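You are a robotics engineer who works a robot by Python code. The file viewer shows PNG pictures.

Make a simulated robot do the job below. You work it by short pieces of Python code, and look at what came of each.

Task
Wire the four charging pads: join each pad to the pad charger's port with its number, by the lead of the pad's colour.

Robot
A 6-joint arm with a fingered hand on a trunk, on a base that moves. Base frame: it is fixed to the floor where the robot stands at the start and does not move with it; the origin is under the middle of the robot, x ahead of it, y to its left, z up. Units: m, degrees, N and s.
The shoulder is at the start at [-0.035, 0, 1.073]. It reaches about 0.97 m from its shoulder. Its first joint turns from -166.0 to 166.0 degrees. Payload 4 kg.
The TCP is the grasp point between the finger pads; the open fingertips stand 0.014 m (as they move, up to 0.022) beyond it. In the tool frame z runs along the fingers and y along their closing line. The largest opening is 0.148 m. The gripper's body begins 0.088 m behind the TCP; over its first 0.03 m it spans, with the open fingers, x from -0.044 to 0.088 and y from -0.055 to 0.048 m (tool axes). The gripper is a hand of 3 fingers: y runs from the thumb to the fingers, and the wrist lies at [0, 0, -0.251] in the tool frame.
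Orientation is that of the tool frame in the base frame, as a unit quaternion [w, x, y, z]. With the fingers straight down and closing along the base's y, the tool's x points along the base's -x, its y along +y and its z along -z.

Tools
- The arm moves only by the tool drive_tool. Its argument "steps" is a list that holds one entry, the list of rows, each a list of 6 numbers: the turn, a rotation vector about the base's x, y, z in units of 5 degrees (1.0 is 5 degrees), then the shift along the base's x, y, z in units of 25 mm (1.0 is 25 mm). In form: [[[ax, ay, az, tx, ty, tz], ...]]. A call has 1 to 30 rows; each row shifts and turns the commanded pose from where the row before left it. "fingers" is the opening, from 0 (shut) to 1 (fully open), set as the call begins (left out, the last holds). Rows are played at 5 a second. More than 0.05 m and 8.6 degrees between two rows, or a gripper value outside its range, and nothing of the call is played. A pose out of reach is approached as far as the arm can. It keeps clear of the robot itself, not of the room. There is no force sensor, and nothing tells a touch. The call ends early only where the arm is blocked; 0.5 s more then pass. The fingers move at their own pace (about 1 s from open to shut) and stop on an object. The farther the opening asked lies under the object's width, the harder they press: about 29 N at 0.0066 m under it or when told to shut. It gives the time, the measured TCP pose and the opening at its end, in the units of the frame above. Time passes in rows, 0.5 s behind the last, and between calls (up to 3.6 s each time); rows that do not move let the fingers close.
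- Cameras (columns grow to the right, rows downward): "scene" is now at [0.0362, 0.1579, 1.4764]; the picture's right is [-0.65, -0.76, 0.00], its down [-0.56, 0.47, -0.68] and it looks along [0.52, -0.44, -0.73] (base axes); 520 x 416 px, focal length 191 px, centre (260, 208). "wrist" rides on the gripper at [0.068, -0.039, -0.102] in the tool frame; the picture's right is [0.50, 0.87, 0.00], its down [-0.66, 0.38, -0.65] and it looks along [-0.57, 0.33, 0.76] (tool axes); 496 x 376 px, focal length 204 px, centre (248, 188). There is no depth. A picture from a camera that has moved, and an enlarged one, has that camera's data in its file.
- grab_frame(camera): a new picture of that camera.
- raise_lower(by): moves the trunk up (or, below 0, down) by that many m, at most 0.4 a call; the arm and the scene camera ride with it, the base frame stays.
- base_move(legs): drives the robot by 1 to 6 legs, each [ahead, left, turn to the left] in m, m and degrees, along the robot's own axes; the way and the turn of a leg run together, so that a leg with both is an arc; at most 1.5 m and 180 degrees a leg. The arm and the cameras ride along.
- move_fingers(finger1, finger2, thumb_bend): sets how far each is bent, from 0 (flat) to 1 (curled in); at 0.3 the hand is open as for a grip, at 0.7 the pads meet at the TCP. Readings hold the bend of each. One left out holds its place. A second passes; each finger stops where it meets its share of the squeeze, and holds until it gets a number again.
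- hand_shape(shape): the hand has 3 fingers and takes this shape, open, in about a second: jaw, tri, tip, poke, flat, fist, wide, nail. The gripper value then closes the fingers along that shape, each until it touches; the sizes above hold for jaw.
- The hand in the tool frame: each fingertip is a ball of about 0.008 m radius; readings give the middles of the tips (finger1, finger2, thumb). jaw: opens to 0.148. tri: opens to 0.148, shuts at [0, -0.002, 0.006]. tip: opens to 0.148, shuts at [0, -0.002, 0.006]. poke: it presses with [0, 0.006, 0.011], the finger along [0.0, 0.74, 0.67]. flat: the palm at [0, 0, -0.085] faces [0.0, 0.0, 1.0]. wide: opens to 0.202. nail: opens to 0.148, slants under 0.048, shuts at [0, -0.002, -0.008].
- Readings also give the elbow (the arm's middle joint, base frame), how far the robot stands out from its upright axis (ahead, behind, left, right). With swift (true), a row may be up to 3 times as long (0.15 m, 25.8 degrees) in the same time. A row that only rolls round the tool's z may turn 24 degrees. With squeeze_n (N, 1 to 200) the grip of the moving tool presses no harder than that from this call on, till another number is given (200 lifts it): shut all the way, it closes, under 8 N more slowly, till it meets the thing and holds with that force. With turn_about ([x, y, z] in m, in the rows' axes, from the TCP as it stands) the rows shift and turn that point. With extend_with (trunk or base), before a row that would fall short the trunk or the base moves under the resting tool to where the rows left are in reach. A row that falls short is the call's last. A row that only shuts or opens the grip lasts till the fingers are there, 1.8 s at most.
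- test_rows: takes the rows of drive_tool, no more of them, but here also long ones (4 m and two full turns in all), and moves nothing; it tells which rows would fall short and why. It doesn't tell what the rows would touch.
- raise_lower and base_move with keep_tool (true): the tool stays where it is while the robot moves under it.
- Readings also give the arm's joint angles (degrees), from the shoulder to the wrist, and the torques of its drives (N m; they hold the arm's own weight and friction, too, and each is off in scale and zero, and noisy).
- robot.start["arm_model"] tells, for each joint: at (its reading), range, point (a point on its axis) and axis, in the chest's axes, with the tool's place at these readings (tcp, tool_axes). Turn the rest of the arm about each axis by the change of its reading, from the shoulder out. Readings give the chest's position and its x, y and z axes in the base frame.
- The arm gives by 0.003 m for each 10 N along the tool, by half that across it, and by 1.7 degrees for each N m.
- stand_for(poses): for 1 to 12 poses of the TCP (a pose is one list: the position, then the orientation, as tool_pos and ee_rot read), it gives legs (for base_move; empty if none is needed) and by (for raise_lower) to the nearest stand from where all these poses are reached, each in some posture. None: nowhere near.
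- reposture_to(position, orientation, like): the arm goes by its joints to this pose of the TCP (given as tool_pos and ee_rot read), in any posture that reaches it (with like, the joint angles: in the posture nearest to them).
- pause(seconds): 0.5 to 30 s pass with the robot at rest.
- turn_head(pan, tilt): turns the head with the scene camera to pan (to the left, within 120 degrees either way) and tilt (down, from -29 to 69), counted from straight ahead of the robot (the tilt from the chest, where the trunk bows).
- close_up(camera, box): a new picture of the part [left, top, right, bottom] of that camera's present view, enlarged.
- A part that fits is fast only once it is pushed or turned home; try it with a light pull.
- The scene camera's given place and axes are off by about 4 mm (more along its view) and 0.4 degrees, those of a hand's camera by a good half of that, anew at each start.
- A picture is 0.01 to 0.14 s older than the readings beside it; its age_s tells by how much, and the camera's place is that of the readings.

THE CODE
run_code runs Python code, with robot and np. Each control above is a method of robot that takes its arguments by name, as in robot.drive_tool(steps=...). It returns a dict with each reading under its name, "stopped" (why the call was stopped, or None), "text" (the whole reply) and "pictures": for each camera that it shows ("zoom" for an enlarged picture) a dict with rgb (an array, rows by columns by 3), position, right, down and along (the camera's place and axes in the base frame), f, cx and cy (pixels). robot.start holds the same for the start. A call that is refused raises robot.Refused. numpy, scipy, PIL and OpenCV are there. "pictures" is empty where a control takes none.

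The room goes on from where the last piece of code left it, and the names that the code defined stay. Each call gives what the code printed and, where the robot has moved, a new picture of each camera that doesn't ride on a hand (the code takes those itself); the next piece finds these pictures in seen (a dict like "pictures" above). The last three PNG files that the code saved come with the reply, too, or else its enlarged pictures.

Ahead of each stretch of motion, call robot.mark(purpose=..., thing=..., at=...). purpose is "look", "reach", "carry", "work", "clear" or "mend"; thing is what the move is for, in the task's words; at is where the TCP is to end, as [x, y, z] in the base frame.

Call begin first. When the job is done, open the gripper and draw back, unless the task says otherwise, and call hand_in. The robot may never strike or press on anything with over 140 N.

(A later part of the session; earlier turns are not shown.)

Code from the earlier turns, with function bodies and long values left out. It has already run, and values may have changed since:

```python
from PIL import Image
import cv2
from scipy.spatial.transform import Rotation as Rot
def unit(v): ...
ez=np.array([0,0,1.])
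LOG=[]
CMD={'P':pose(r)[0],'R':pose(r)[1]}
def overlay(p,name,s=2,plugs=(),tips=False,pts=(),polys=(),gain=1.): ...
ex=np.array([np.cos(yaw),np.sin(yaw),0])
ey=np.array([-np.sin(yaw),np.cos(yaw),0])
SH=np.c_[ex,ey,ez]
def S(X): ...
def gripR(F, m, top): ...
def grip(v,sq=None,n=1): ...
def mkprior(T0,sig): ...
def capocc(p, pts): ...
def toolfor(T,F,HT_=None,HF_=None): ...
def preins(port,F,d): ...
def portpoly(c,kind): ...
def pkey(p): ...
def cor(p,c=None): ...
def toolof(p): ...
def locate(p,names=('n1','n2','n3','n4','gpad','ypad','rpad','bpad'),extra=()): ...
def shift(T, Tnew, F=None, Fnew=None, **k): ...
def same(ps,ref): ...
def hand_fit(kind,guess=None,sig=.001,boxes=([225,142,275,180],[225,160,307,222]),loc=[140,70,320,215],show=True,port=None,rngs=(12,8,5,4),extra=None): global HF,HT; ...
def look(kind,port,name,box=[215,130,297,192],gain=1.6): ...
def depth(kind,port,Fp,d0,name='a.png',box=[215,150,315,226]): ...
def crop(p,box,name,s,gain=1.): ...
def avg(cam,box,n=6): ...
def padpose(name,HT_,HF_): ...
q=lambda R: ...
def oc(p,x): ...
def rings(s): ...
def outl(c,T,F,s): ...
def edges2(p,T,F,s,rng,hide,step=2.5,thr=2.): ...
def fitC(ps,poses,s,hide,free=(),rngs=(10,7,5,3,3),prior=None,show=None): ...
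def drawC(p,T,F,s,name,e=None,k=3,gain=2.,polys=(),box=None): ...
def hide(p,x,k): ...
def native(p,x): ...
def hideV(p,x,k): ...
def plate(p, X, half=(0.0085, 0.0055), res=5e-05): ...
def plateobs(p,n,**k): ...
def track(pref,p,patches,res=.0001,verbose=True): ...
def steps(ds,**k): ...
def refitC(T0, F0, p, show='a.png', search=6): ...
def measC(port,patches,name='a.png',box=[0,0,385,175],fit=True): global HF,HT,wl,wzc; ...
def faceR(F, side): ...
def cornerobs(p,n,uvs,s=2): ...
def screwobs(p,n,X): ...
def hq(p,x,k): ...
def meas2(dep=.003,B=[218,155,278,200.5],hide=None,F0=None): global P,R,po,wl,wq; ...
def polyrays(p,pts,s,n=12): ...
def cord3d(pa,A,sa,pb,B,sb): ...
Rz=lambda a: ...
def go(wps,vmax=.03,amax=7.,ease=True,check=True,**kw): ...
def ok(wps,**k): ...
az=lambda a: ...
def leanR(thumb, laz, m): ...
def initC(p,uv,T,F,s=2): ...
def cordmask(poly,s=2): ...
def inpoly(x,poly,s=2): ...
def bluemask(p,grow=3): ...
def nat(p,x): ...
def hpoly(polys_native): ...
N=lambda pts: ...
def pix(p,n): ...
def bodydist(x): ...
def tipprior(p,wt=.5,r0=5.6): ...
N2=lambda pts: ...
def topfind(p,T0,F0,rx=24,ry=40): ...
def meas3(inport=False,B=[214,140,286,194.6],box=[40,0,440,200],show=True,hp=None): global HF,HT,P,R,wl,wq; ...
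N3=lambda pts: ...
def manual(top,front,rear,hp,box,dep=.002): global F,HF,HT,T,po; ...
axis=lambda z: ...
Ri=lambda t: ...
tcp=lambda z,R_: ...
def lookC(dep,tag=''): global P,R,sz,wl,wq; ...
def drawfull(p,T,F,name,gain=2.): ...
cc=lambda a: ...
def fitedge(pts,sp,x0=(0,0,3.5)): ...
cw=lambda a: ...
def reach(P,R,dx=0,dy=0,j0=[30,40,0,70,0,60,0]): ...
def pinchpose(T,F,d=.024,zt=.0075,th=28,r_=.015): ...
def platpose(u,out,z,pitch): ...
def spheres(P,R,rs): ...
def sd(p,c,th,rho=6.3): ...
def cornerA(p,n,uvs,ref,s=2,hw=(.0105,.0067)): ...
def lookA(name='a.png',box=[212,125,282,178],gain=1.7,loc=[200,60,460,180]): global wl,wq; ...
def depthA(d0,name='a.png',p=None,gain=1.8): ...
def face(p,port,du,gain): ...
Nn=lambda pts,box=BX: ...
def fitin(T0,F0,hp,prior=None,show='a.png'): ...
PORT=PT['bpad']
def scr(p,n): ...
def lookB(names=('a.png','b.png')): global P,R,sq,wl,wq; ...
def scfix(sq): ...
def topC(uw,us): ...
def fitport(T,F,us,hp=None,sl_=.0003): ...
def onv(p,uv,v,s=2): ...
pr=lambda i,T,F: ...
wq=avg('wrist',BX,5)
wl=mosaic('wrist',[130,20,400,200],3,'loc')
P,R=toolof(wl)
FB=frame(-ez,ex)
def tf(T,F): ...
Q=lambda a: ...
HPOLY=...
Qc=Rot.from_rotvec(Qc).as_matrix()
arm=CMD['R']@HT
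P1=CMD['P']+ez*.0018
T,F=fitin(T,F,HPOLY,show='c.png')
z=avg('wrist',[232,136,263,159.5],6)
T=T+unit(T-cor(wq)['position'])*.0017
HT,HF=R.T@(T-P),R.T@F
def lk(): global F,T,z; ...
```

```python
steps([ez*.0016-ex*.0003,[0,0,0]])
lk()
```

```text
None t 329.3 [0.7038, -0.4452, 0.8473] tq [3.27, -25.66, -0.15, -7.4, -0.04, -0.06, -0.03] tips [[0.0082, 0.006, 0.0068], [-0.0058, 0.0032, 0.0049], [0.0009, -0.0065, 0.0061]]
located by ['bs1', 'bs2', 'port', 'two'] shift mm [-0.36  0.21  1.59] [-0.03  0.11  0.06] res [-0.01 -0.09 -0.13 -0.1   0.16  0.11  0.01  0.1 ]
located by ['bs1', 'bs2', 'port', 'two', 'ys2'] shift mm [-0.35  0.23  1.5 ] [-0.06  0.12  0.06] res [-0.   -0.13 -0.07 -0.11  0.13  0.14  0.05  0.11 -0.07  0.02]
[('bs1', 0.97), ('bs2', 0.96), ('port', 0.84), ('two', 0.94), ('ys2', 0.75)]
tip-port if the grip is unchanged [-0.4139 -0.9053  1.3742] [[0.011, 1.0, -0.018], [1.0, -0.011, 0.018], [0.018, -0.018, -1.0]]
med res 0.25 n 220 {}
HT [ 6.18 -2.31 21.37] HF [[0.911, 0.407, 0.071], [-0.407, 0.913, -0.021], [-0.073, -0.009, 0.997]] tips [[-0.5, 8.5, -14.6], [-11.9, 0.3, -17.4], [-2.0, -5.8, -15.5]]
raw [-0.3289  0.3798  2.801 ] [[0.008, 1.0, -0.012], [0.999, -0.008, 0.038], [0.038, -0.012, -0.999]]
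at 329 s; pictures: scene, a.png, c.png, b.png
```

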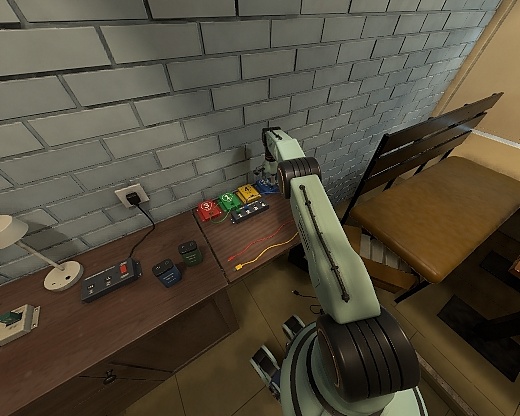

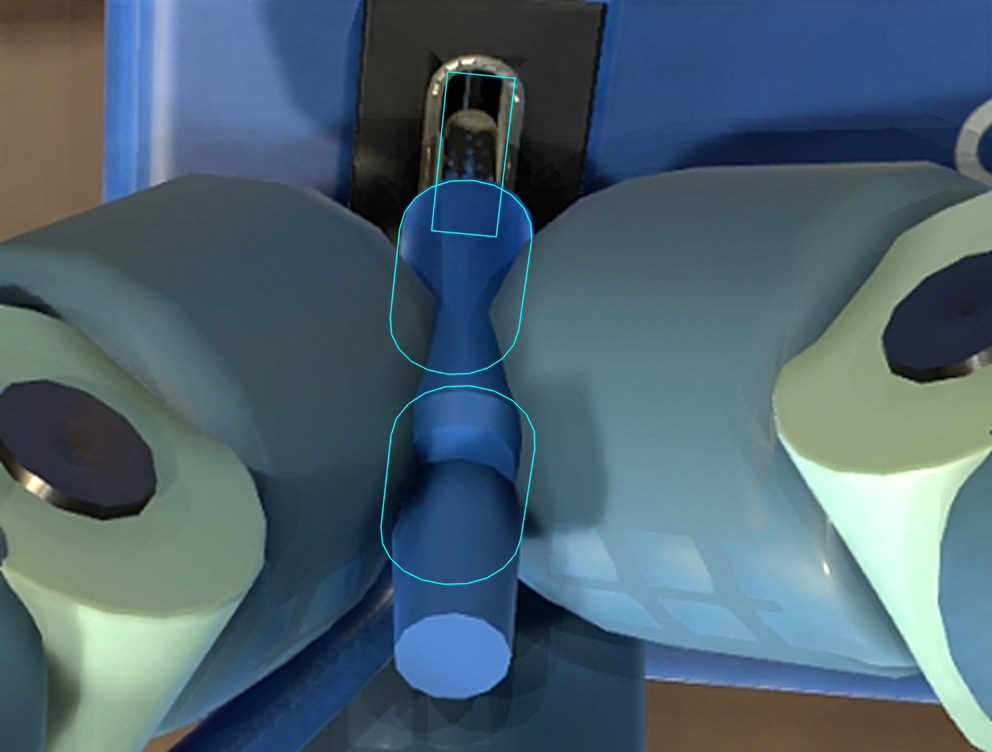

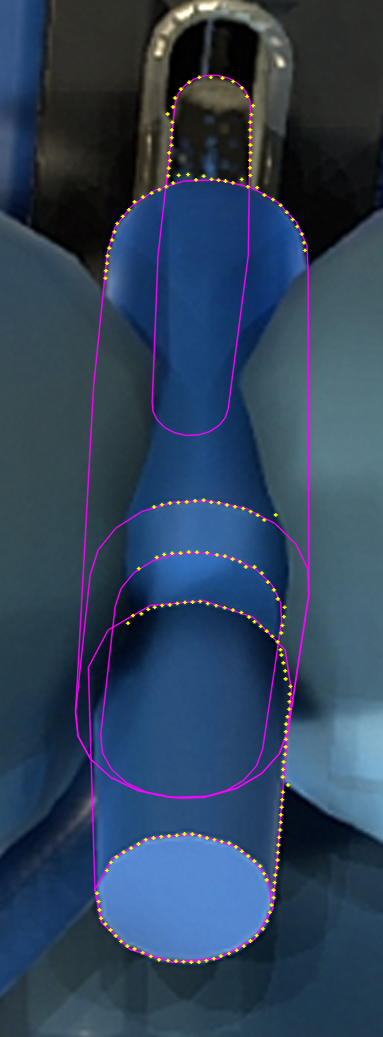

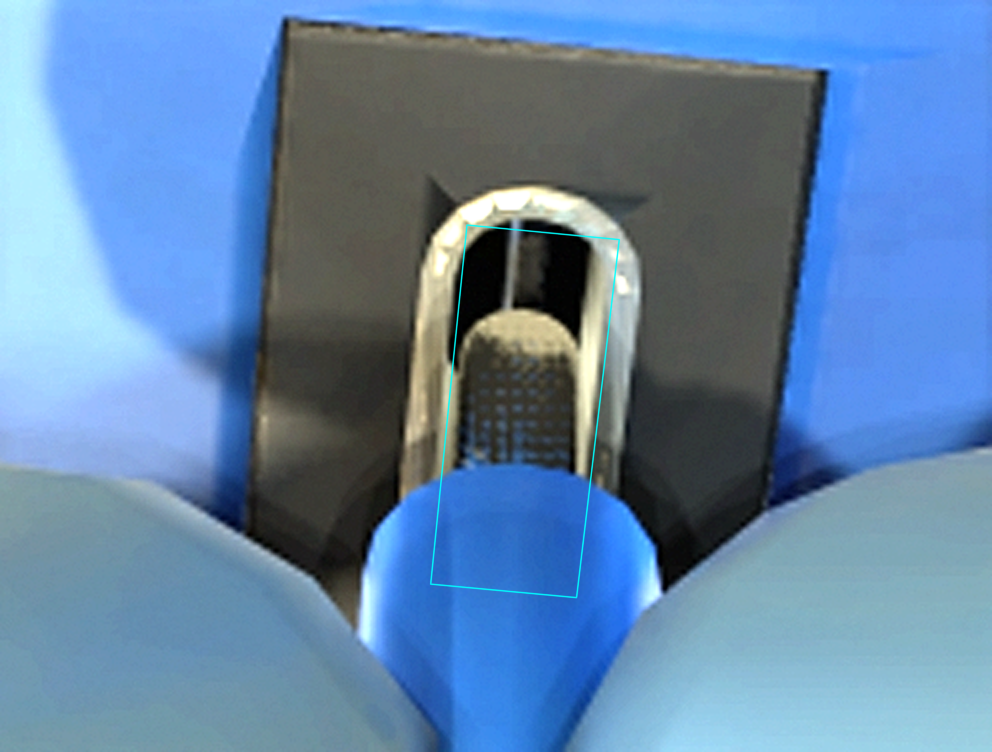

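```python
steps([-ez*.0016,[0,0,0]])
lk()
```

```text
None t 329.8 [0.7038, -0.4434, 0.8464] tq [2.49, -24.97, 0.03, -6.62, 0.0, 0.0, 0.06] tips [[0.0076, 0.0064, 0.0054], [-0.0058, 0.0032, 0.0049], [0.0009, -0.0065, 0.0061]]
located by ['bs1', 'bs2', 'port', 'two', 'ys2'] shift mm [-0.89  0.18  1.24] [-0.05  0.11  0.02] res [ 0.   -0.12 -0.08 -0.08  0.12  0.11  0.04  0.11 -0.05  0.01]
located by ['bs1', 'bs2', 'port', 'two', 'ys2'] shift mm [-0.91  0.17  1.26] [-0.04  0.1   0.02] res [ 0.02 -0.13 -0.07 -0.09  0.1   0.13  0.03  0.1  -0.05  0.01]
[('bs1', 0.97), ('bs2', 0.96), ('port', 0.69), ('two', 0.92), ('ys2', 0.73)]
tip-port if the grip is unchanged [-0.8984  0.2702  0.7352] [[0.012, 1.0, -0.02], [1.0, -0.011, 0.018], [0.018, -0.02, -1.0]]
med res 0.25 n 204 {}
HT [ 5.31 -1.42 21.44] HF [[0.919, 0.392, 0.031], [-0.393, 0.919, 0.021], [-0.02, -0.031, 0.999]] tips [[-0.7, 8.6, -15.8], [-11.7, 0.4, -16.8], [-1.8, -5.9, -15.6]]
raw [-0.3693  0.3992  2.1237] [[0.024, 1.0, 0.008], [1.0, -0.024, -0.017], [-0.016, 0.008, -1.0]]
at 330 s; pictures: scene, a.png, c.png, b.png
```

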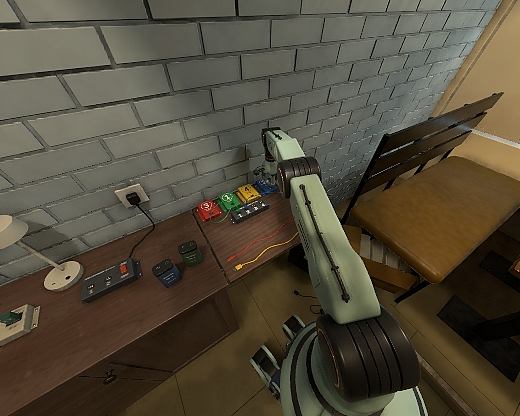

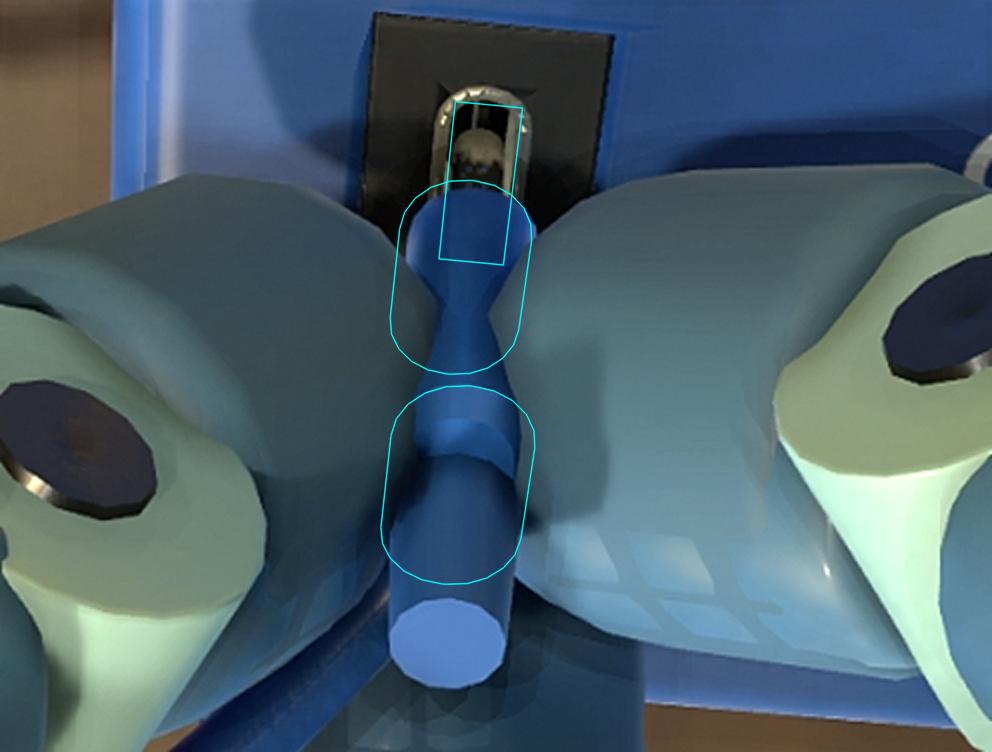

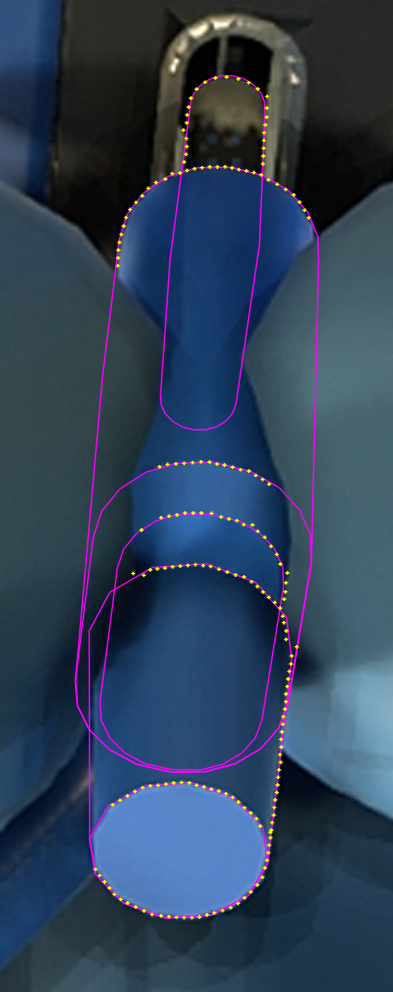

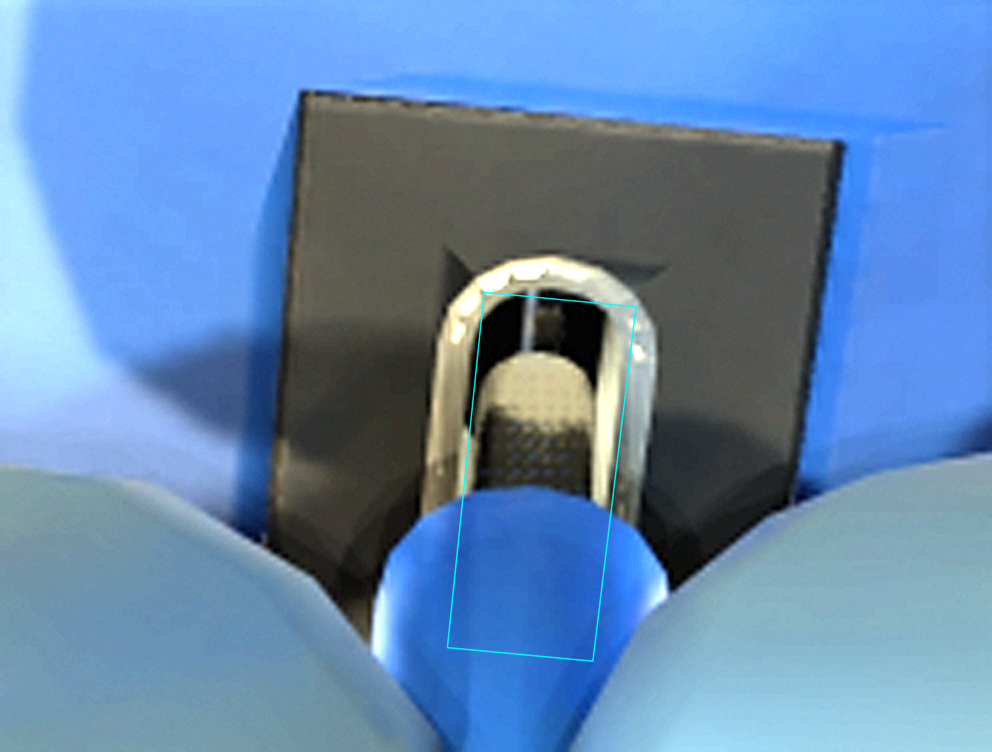

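```python
steps([-ez*.0012+ex*.0004,-ez*.0012])
lk()
```

```text
None t 330.5 [0.7045, -0.4441, 0.8471] tq [2.62, -22.39, 0.23, -6.21, 0.09, -0.09, 0.0] tips [[0.0076, 0.0064, 0.0054], [-0.0058, 0.0032, 0.0049], [0.0009, -0.0065, 0.0061]]
located by ['bs1', 'bs2', 'port', 'two'] shift mm [-0.91  0.95  1.69] [-0.02  0.09  0.  ] res [ 0.01 -0.1  -0.12 -0.08  0.14  0.08 -0.01  0.12]
located by ['bs1', 'bs2', 'port', 'two', 'ys2'] shift mm [-0.91  0.95  1.64] [-0.03  0.09  0.  ] res [ 0.01 -0.12 -0.08 -0.07  0.1   0.13  0.03  0.07 -0.03  0.02]
[('bs1', 0.97), ('bs2', 0.97), ('port', 0.64), ('two', 0.9), ('ys2', 0.67)]
tip-port if the grip is unchanged [-0.5897  0.1562 -0.1526] [[0.011, 1.0, -0.026], [1.0, -0.011, 0.021], [0.021, -0.026, -0.999]]
med res 0.24 n 210 {}
HT [ 5.44 -1.77 21.06] HF [[0.915, 0.402, 0.036], [-0.403, 0.915, 0.004], [-0.031, -0.018, 0.999]] tips [[-0.8, 8.6, -15.5], [-11.8, 0.3, -16.5], [-1.8, -5.9, -15.1]]
raw [-0.3083  0.5505  1.6204] [[0.013, 1.0, -0.011], [1.0, -0.013, -0.002], [-0.002, -0.011, -1.0]]
at 331 s; pictures: scene, a.png, c.png, b.png
```

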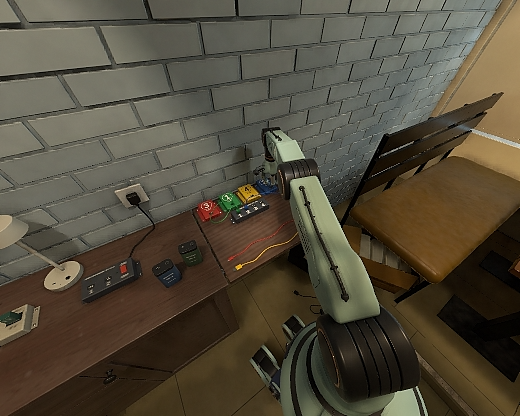

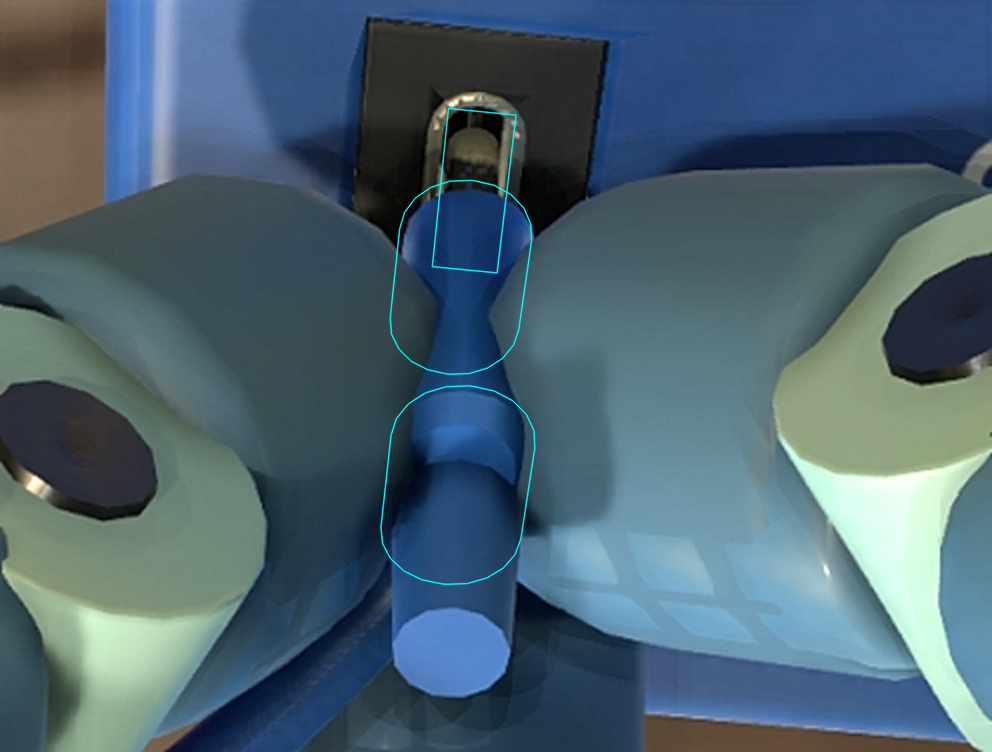

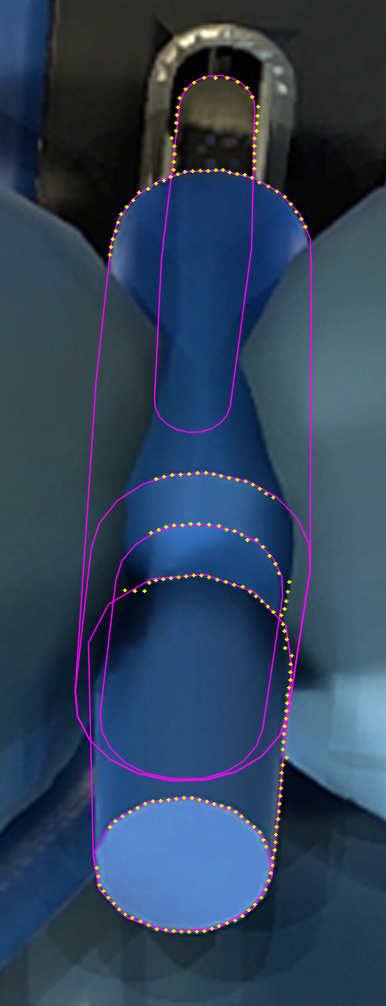

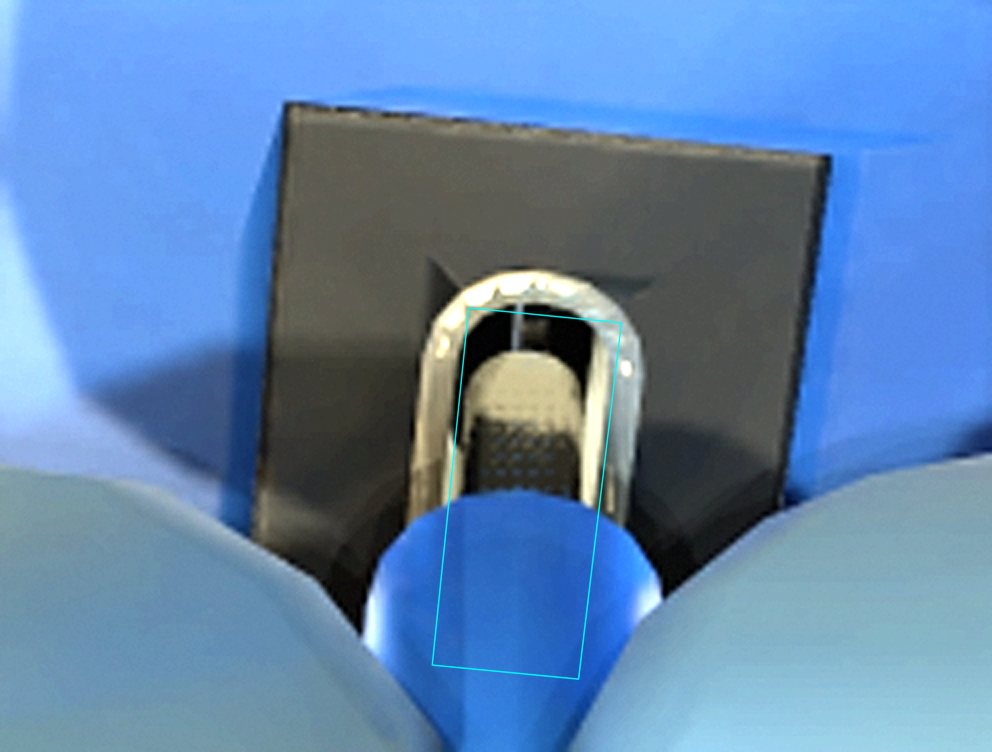

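```python
out=[]
for i,p in enumerate(LOG):
    if p['cam']=='wrist' and p['f']>1000 and p.get('tag')!='loc':
        P_=S(p['P'])
        if abs(P_[0]-.756)<.02 and P_[2]<.86: out.append((i,round(p['t'],1),(P_*1000).round(1).tolist(),int(p['f'])))
for o in out: print(o)
```

```text
(233, 122.2, [756.1, -131.0, 846.7], 2021)
(236, 123.0, [757.0, -130.0, 842.7], 2021)
(239, 123.9, [757.6, -131.5, 840.9], 2021)
(242, 123.9, [757.6, -131.5, 840.9], 1688)
(245, 124.7, [756.6, -131.4, 838.8], 1688)
(248, 125.3, [758.1, -131.6, 836.3], 1688)
(251, 126.0, [756.7, -131.1, 837.7], 1688)
(254, 127.1, [756.9, -127.5, 843.5], 1688)
(257, 127.1, [756.9, -127.5, 843.5], 1219)
(258, 129.1, [758.0, -131.2, 836.6], 1688)
(261, 129.1, [758.0, -131.2, 836.6], 1219)
(265, 130.0, [757.5, -128.0, 839.3], 1219)
(276, 134.8, [758.5, -116.6, 844.8], 1219)
(279, 136.6, [758.2, -117.1, 844.5], 1688)
(280, 136.6, [758.2, -117.1, 844.5], 1219)
(284, 149.4, [761.0, -120.5, 844.4], 1688)
(287, 150.4, [760.6, -122.4, 842.5], 1688)
(290, 151.1, [759.5, -120.2, 841.9], 1688)
(300, 156.3, [754.1, -72.0, 848.1], 1535)
(301, 158.7, [757.4, -73.0, 830.2], 1535)
(331, 184.9, [755.8, -125.1, 858.1], 1299)
(336, 185.7, [758.3, -128.9, 846.6], 1406)
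(339, 186.4, [757.9, -129.5, 843.2], 1406)
(342, 187.5, [757.3, -128.7, 843.6], 1406)
(345, 188.7, [756.9, -129.1, 841.3], 1406)
(348, 189.8, [756.6, -128.2, 838.9], 1406)
(351, 189.8, [756.6, -128.2, 838.9], 1406)
(352, 191.7, [752.9, -129.1, 836.8], 1406)
(357, 192.7, [757.6, -128.8, 840.5], 1406)
(358, 193.9, [757.3, -130.7, 839.5], 1406)
(363, 195.8, [755.3, -122.7, 856.7], 1406)
(366, 198.7, [756.4, -115.0, 854.9], 1688)
(371, 200.4, [756.8, -124.6, 856.4], 2533)
(376, 201.6, [756.8, -126.2, 854.2], 2533)
(381, 202.5, [759.2, -126.8, 851.0], 2533)
(386, 203.1, [759.2, -127.5, 851.5], 2533)
(531, 288.3, [755.8, -349.0, 859.1], 1125)
(532, 288.3, [755.8, -349.0, 859.1], 2021)
(537, 288.3, [755.8, -349.0, 859.1], 1447)
(538, 288.3, [755.8, -349.0, 859.1], 2533)
(542, 289.3, [755.7, -346.7, 845.8], 1447)
(546, 289.8, [753.8, -348.7, 847.6], 1447)
(550, 290.4, [754.7, -347.8, 845.4], 1447)
(554, 291.3, [754.8, -347.7, 843.8], 1447)
(558, 291.3, [754.8, -347.7, 843.8], 3268)
(560, 292.1, [754.0, -347.9, 841.4], 1447)
(564, 293.2, [755.3, -346.7, 837.1], 1447)
(568, 293.2, [755.3, -346.7, 837.1], 1010)
(572, 294.3, [753.2, -352.9, 840.3], 1010)
(576, 294.3, [753.2, -352.9, 840.3], 1842)
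(627, 325.6, [755.1, -345.7, 848.0], 1447)
(631, 326.3, [755.7, -345.7, 845.6], 1447)
(635, 326.3, [755.7, -345.7, 845.6], 3268)
(636, 327.0, [755.5, -345.4, 845.4], 1447)
(640, 327.0, [755.5, -345.4, 845.4], 3268)
(641, 327.8, [757.0, -345.5, 847.4], 1447)
(645, 327.8, [757.0, -345.5, 847.4], 3268)
(646, 328.5, [757.0, -344.5, 847.2], 1447)
(650, 328.5, [757.0, -344.5, 847.2], 3268)
(651, 328.8, [757.0, -346.3, 847.0], 1447)
(655, 328.8, [757.0, -346.3, 847.0], 3268)
(656, 329.3, [756.8, -347.5, 847.3], 1447)
(660, 329.3, [756.8, -347.5, 847.3], 3268)
(661, 329.8, [756.6, -345.7, 846.4], 1447)
(665, 329.8, [756.6, -345.7, 846.4], 3268)
(666, 330.5, [757.4, -346.3, 847.1], 1447)
(670, 330.5, [757.4, -346.3, 847.1], 3268)
at 331 s; pictures: none, as the robot has not moved
```

```python
ims=[]
for i in (546,550,554,560,564,631):
    p=LOG[i];cx=int(p['rgb'].shape[1]*.47)
    ims.append(cv2.resize(np.clip(p['rgb'][0:300,cx-70:cx+70]*2.5,0,255).astype(np.uint8),None,fx=2,fy=2,interpolation=cv2.INTER_CUBIC))
Image.fromarray(np.hstack(ims)).save('a.png')
overlay(LOG[558],'b.png',2,gain=3.)
ims=[]
for i in (336,339,342,345,348,352):
    p=LOG[i];ims.append(np.clip(p['rgb']*2.,0,255).astype(np.uint8))
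Image.fromarray(np.vstack([np.hstack(ims[:3]),np.hstack(ims[3:])])).save('c.png')
```

```text
at 331 s; pictures: a.png, b.png, c.png
```

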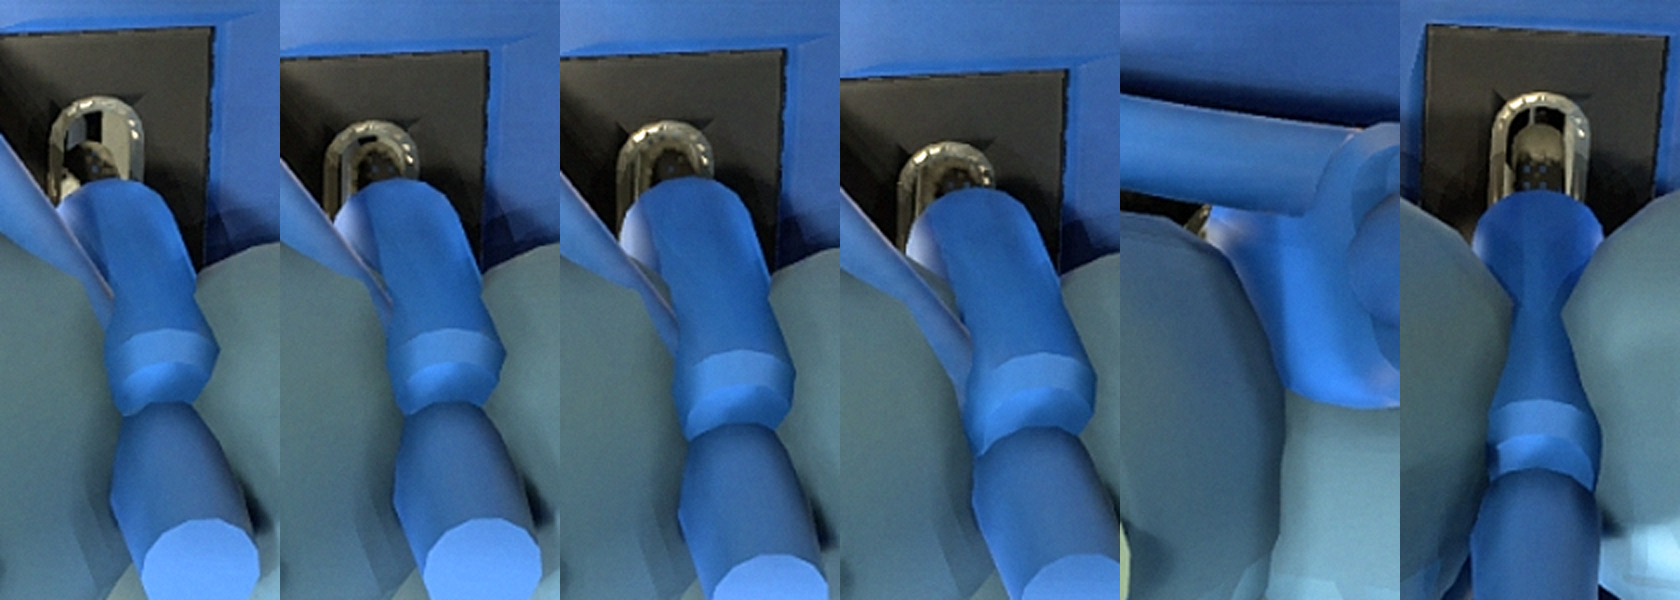

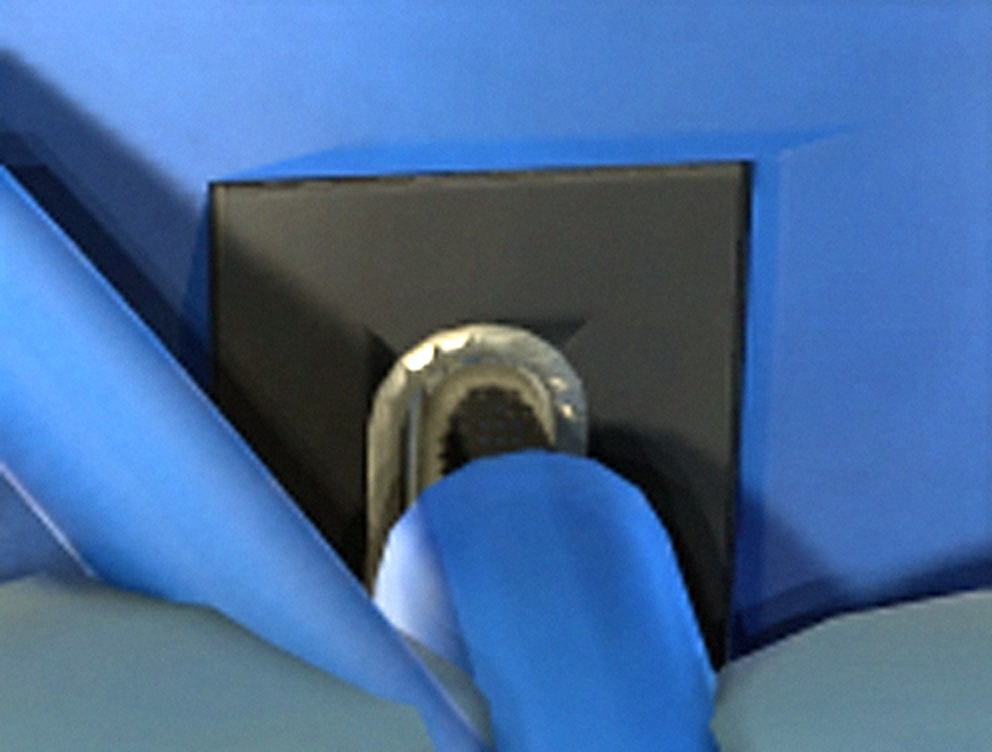

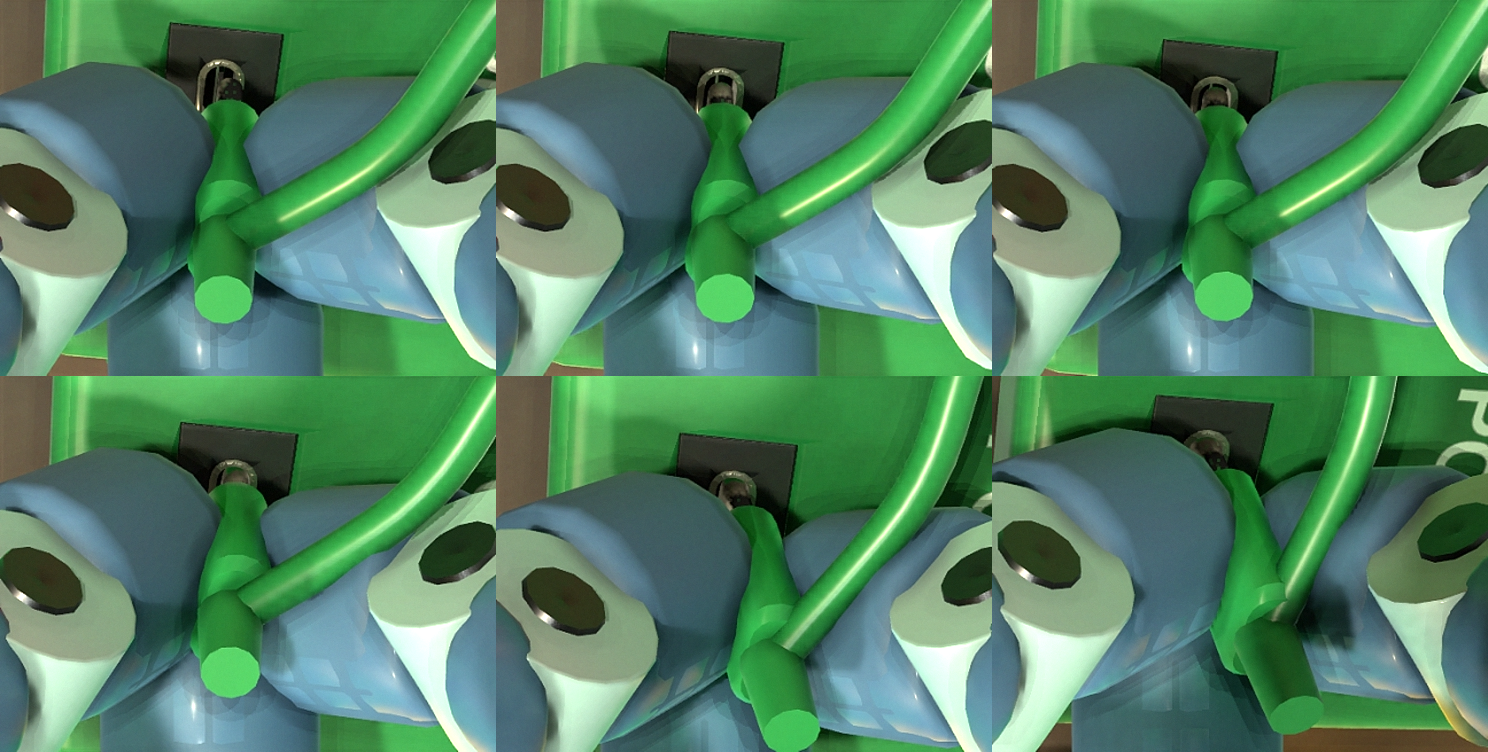

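```python
steps([ez*.003,ez*.0035,[0,0,0],-ez*.0022,[0,0,0]])
lk()
```

```text
None t 331.6 [0.704, -0.4447, 0.8461] tq [2.99, -25.8, 0.24, -6.87, 0.02, -0.14, -0.05] tips [[0.0076, 0.0064, 0.0054], [-0.0058, 0.0032, 0.0049], [0.0009, -0.0065, 0.0061]]
located by ['bs1', 'bs2', 'port', 'two'] shift mm [ 0.08 -0.02  1.23] [-0.02  0.09  0.03] res [ 0.01 -0.09 -0.12 -0.09  0.14  0.11 -0.01  0.1 ]
located by ['bs1', 'bs2', 'port', 'two', 'ys2'] shift mm [ 0.1  -0.02  1.1 ] [-0.04  0.09  0.03] res [-0.   -0.12 -0.04 -0.1   0.11  0.14  0.02  0.06 -0.06  0.03]
[('bs1', 0.97), ('bs2', 0.97), ('port', 0.85), ('two', 0.93), ('ys2', 0.76)]
tip-port if the grip is unchanged [-0.1225 -0.8256  1.8718] [[0.012, 1.0, -0.026], [1.0, -0.011, 0.022], [0.021, -0.026, -0.999]]
med res 0.23 n 219 {}
HT [ 5.88 -2.25 21.37] HF [[0.91, 0.411, 0.054], [-0.411, 0.911, -0.018], [-0.057, -0.006, 0.998]] tips [[-1.1, 8.7, -16.0], [-11.9, 0.3, -17.2], [-1.9, -5.8, -15.4]]
raw [-0.0982  0.1533  3.3166] [[0.005, 1.0, -0.024], [1.0, -0.004, 0.024], [0.024, -0.024, -0.999]]
at 332 s; pictures: scene, a.png, c.png, b.png
```

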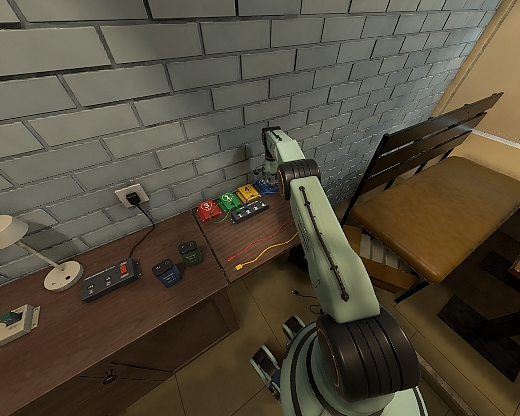

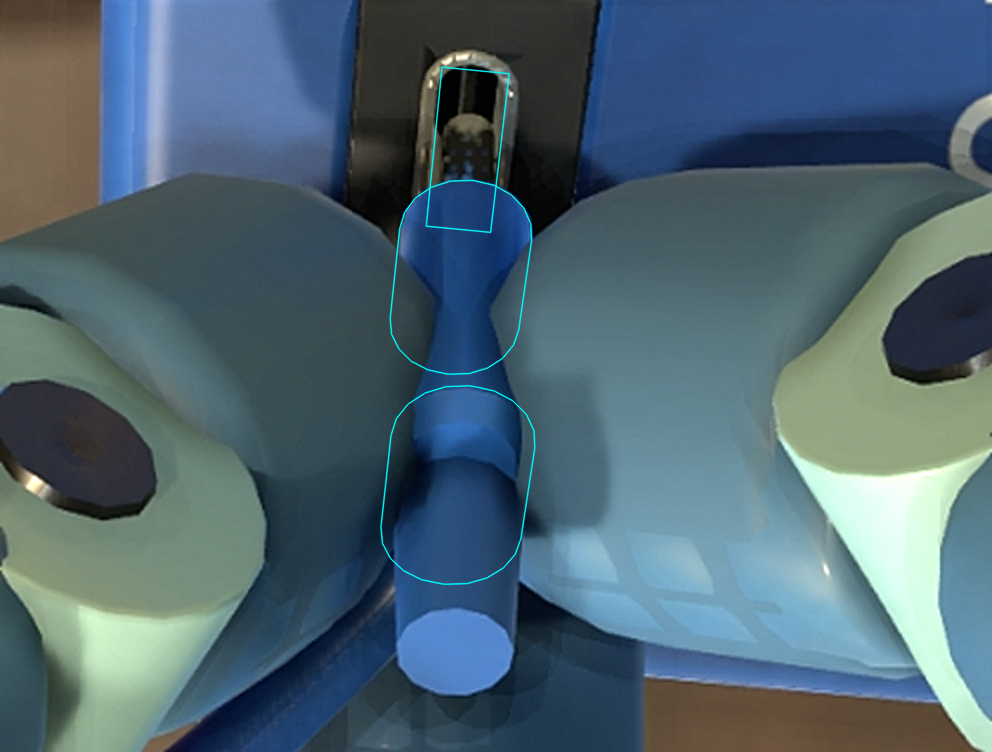

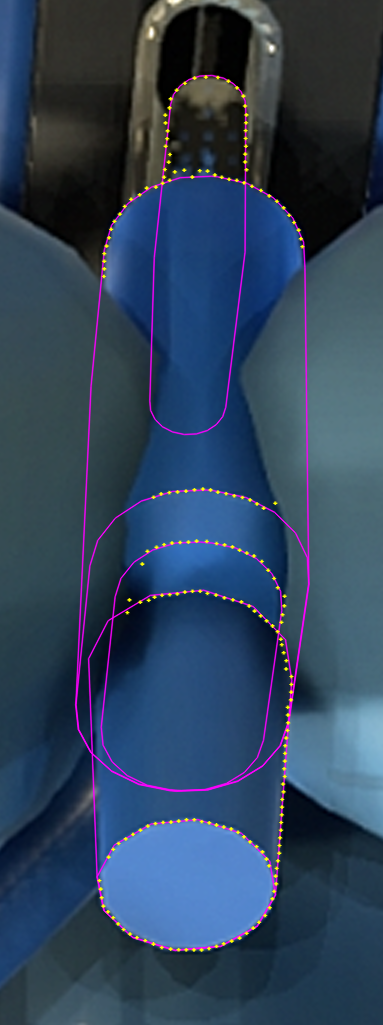

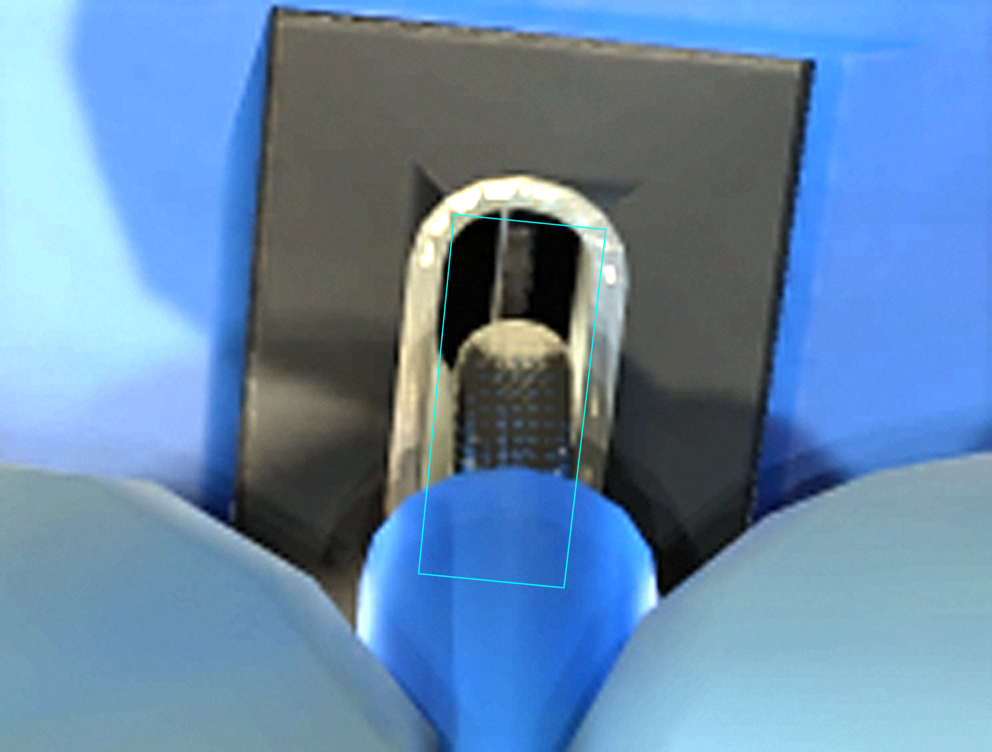

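```python
steps([ey*.0010-ex*.0002,[0,0,0]])
lk()
```

```text
None t 332.1 [0.7036, -0.445, 0.8486] tq [2.85, -25.51, 0.11, -7.57, -0.05, -0.02, 0.01] tips [[0.0076, 0.0064, 0.0054], [-0.0058, 0.0032, 0.0049], [0.0009, -0.0065, 0.0061]]
located by ['bs1', 'bs2', 'port', 'two', 'ys2'] shift mm [-0.15 -0.17  1.59] [-0.05  0.11  0.05] res [-0.   -0.13 -0.09 -0.07  0.15  0.12  0.03  0.11 -0.06 -0.  ]
located by ['bs1', 'bs2', 'port', 'two', 'ys2'] shift mm [-0.17 -0.17  1.62] [-0.05  0.11  0.04] res [ 0.01 -0.13 -0.08 -0.08  0.12  0.14  0.04  0.1  -0.06  0.01]
[('bs1', 0.97), ('bs2', 0.97), ('port', 0.82), ('two', 0.92), ('ys2', 0.79)]
tip-port if the grip is unchanged [ 0.3813 -0.0194  1.8948] [[0.011, 1.0, -0.026], [1.0, -0.011, 0.023], [0.023, -0.026, -0.999]]
med res 0.27 n 218 {}
HT [ 5.87 -2.26 21.36] HF [[0.913, 0.406, 0.053], [-0.405, 0.914, -0.018], [-0.056, -0.005, 0.998]] tips [[-1.0, 8.7, -16.0], [-11.9, 0.3, -17.2], [-2.0, -5.8, -15.4]]
raw [0.3936 0.9536 3.3573] [[0.01, 1.0, -0.024], [1.0, -0.01, 0.025], [0.025, -0.024, -0.999]]
at 332 s; pictures: scene, a.png, c.png, b.png
```

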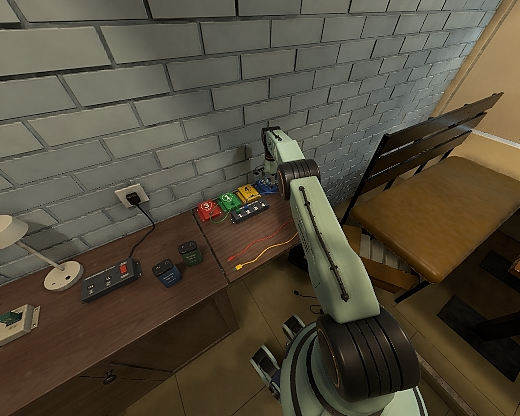

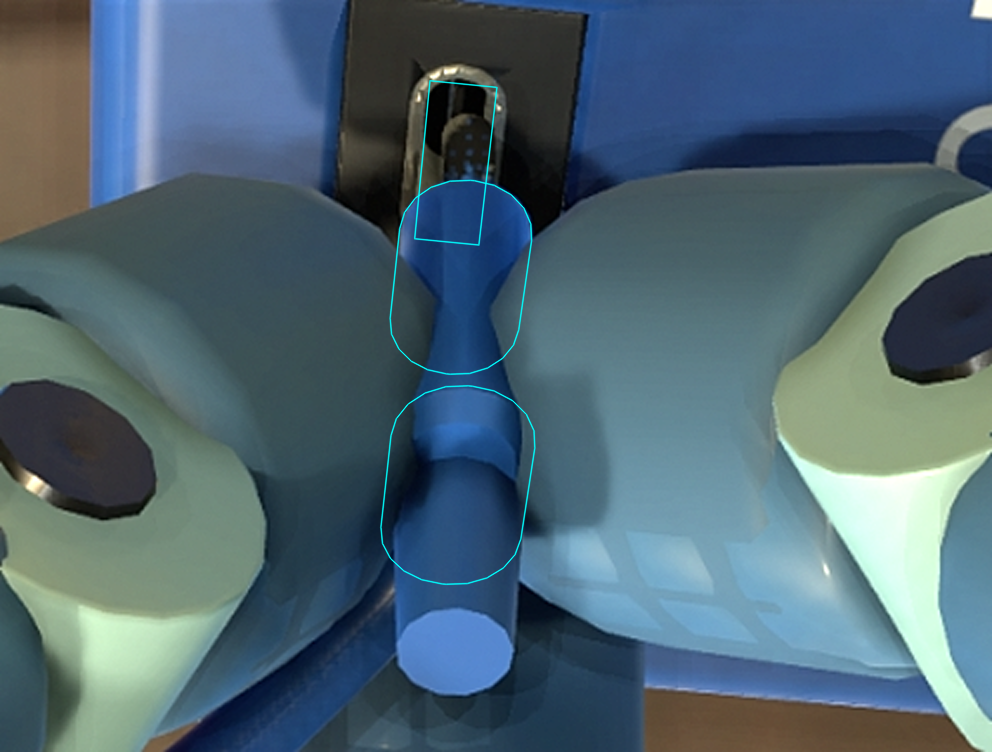

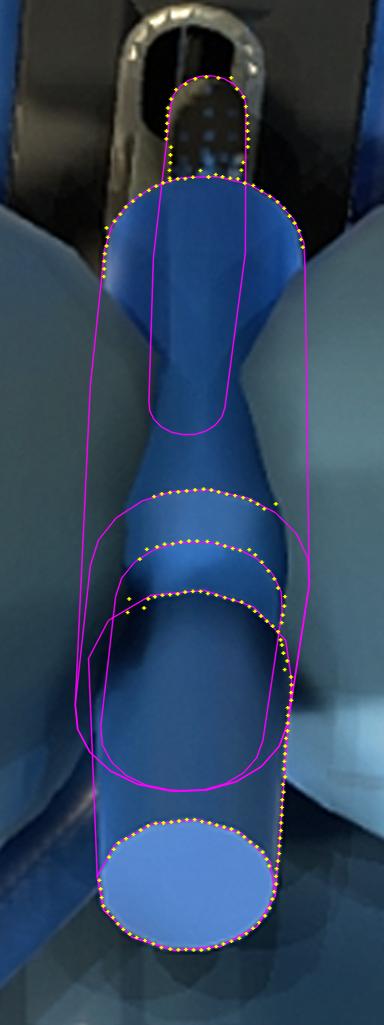

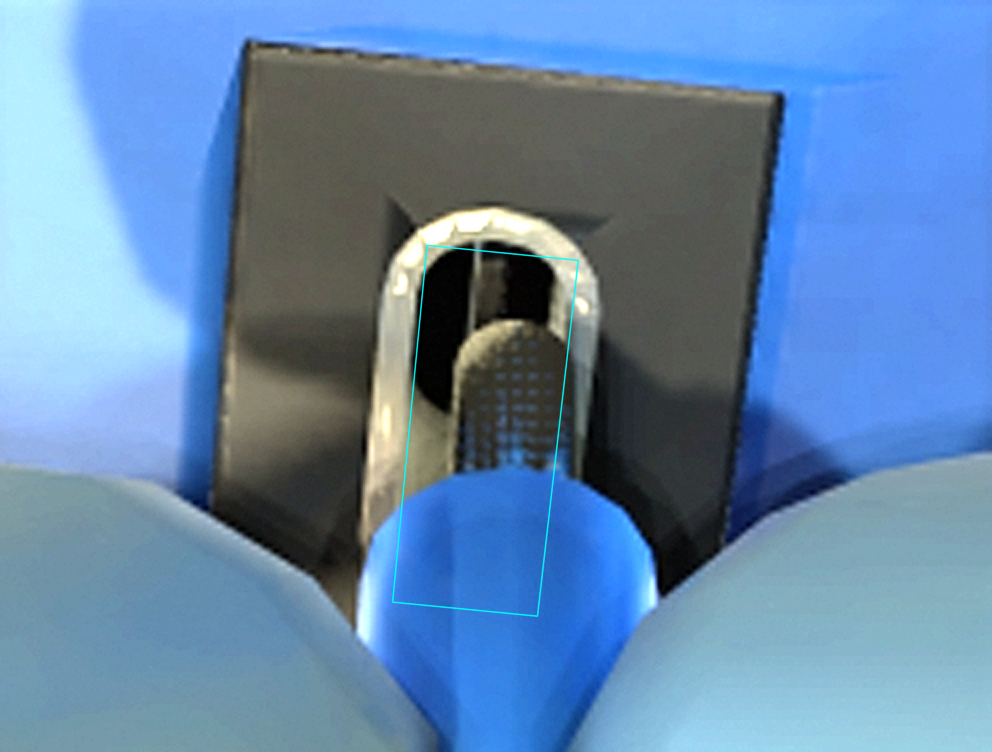

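```python
steps([ey*.0002-ex*.0007-ez*.0005,[0,0,0]])
lk()
```

```text
None t 332.6 [0.7035, -0.4436, 0.848] tq [2.64, -25.14, 0.1, -7.79, -0.04, -0.05, -0.05] tips [[0.0076, 0.0064, 0.0054], [-0.0058, 0.0032, 0.0049], [0.0009, -0.0065, 0.0061]]
located by ['bs1', 'bs2', 'port', 'two', 'ys2'] shift mm [-0.19  0.68  0.67] [-0.05  0.12  0.07] res [ 0.   -0.12 -0.07 -0.1   0.13  0.12  0.06  0.12 -0.08  0.01]
located by ['bs1', 'bs2', 'port', 'two', 'ys2'] shift mm [-0.2   0.67  0.68] [-0.05  0.12  0.07] res [ 0.01 -0.12 -0.07 -0.09  0.11  0.14  0.06  0.09 -0.07  0.01]
[('bs1', 0.97), ('bs2', 0.97), ('port', 0.73), ('two', 0.92), ('ys2', 0.75)]
tip-port if the grip is unchanged [-0.6218  0.7077  2.0425] [[0.011, 1.0, -0.026], [1.0, -0.011, 0.023], [0.023, -0.026, -0.999]]
med res 0.25 n 216 {}
HT [ 5.89 -2.21 21.37] HF [[0.909, 0.414, 0.054], [-0.414, 0.91, -0.017], [-0.056, -0.007, 0.998]] tips [[-1.1, 8.7, -16.0], [-11.9, 0.2, -17.2], [-1.9, -5.9, -15.4]]
raw [-0.5578  1.677   3.4948] [[0.001, 1.0, -0.023], [1.0, -0.001, 0.025], [0.025, -0.023, -0.999]]
at 333 s; pictures: scene, a.png, c.png, b.png
```

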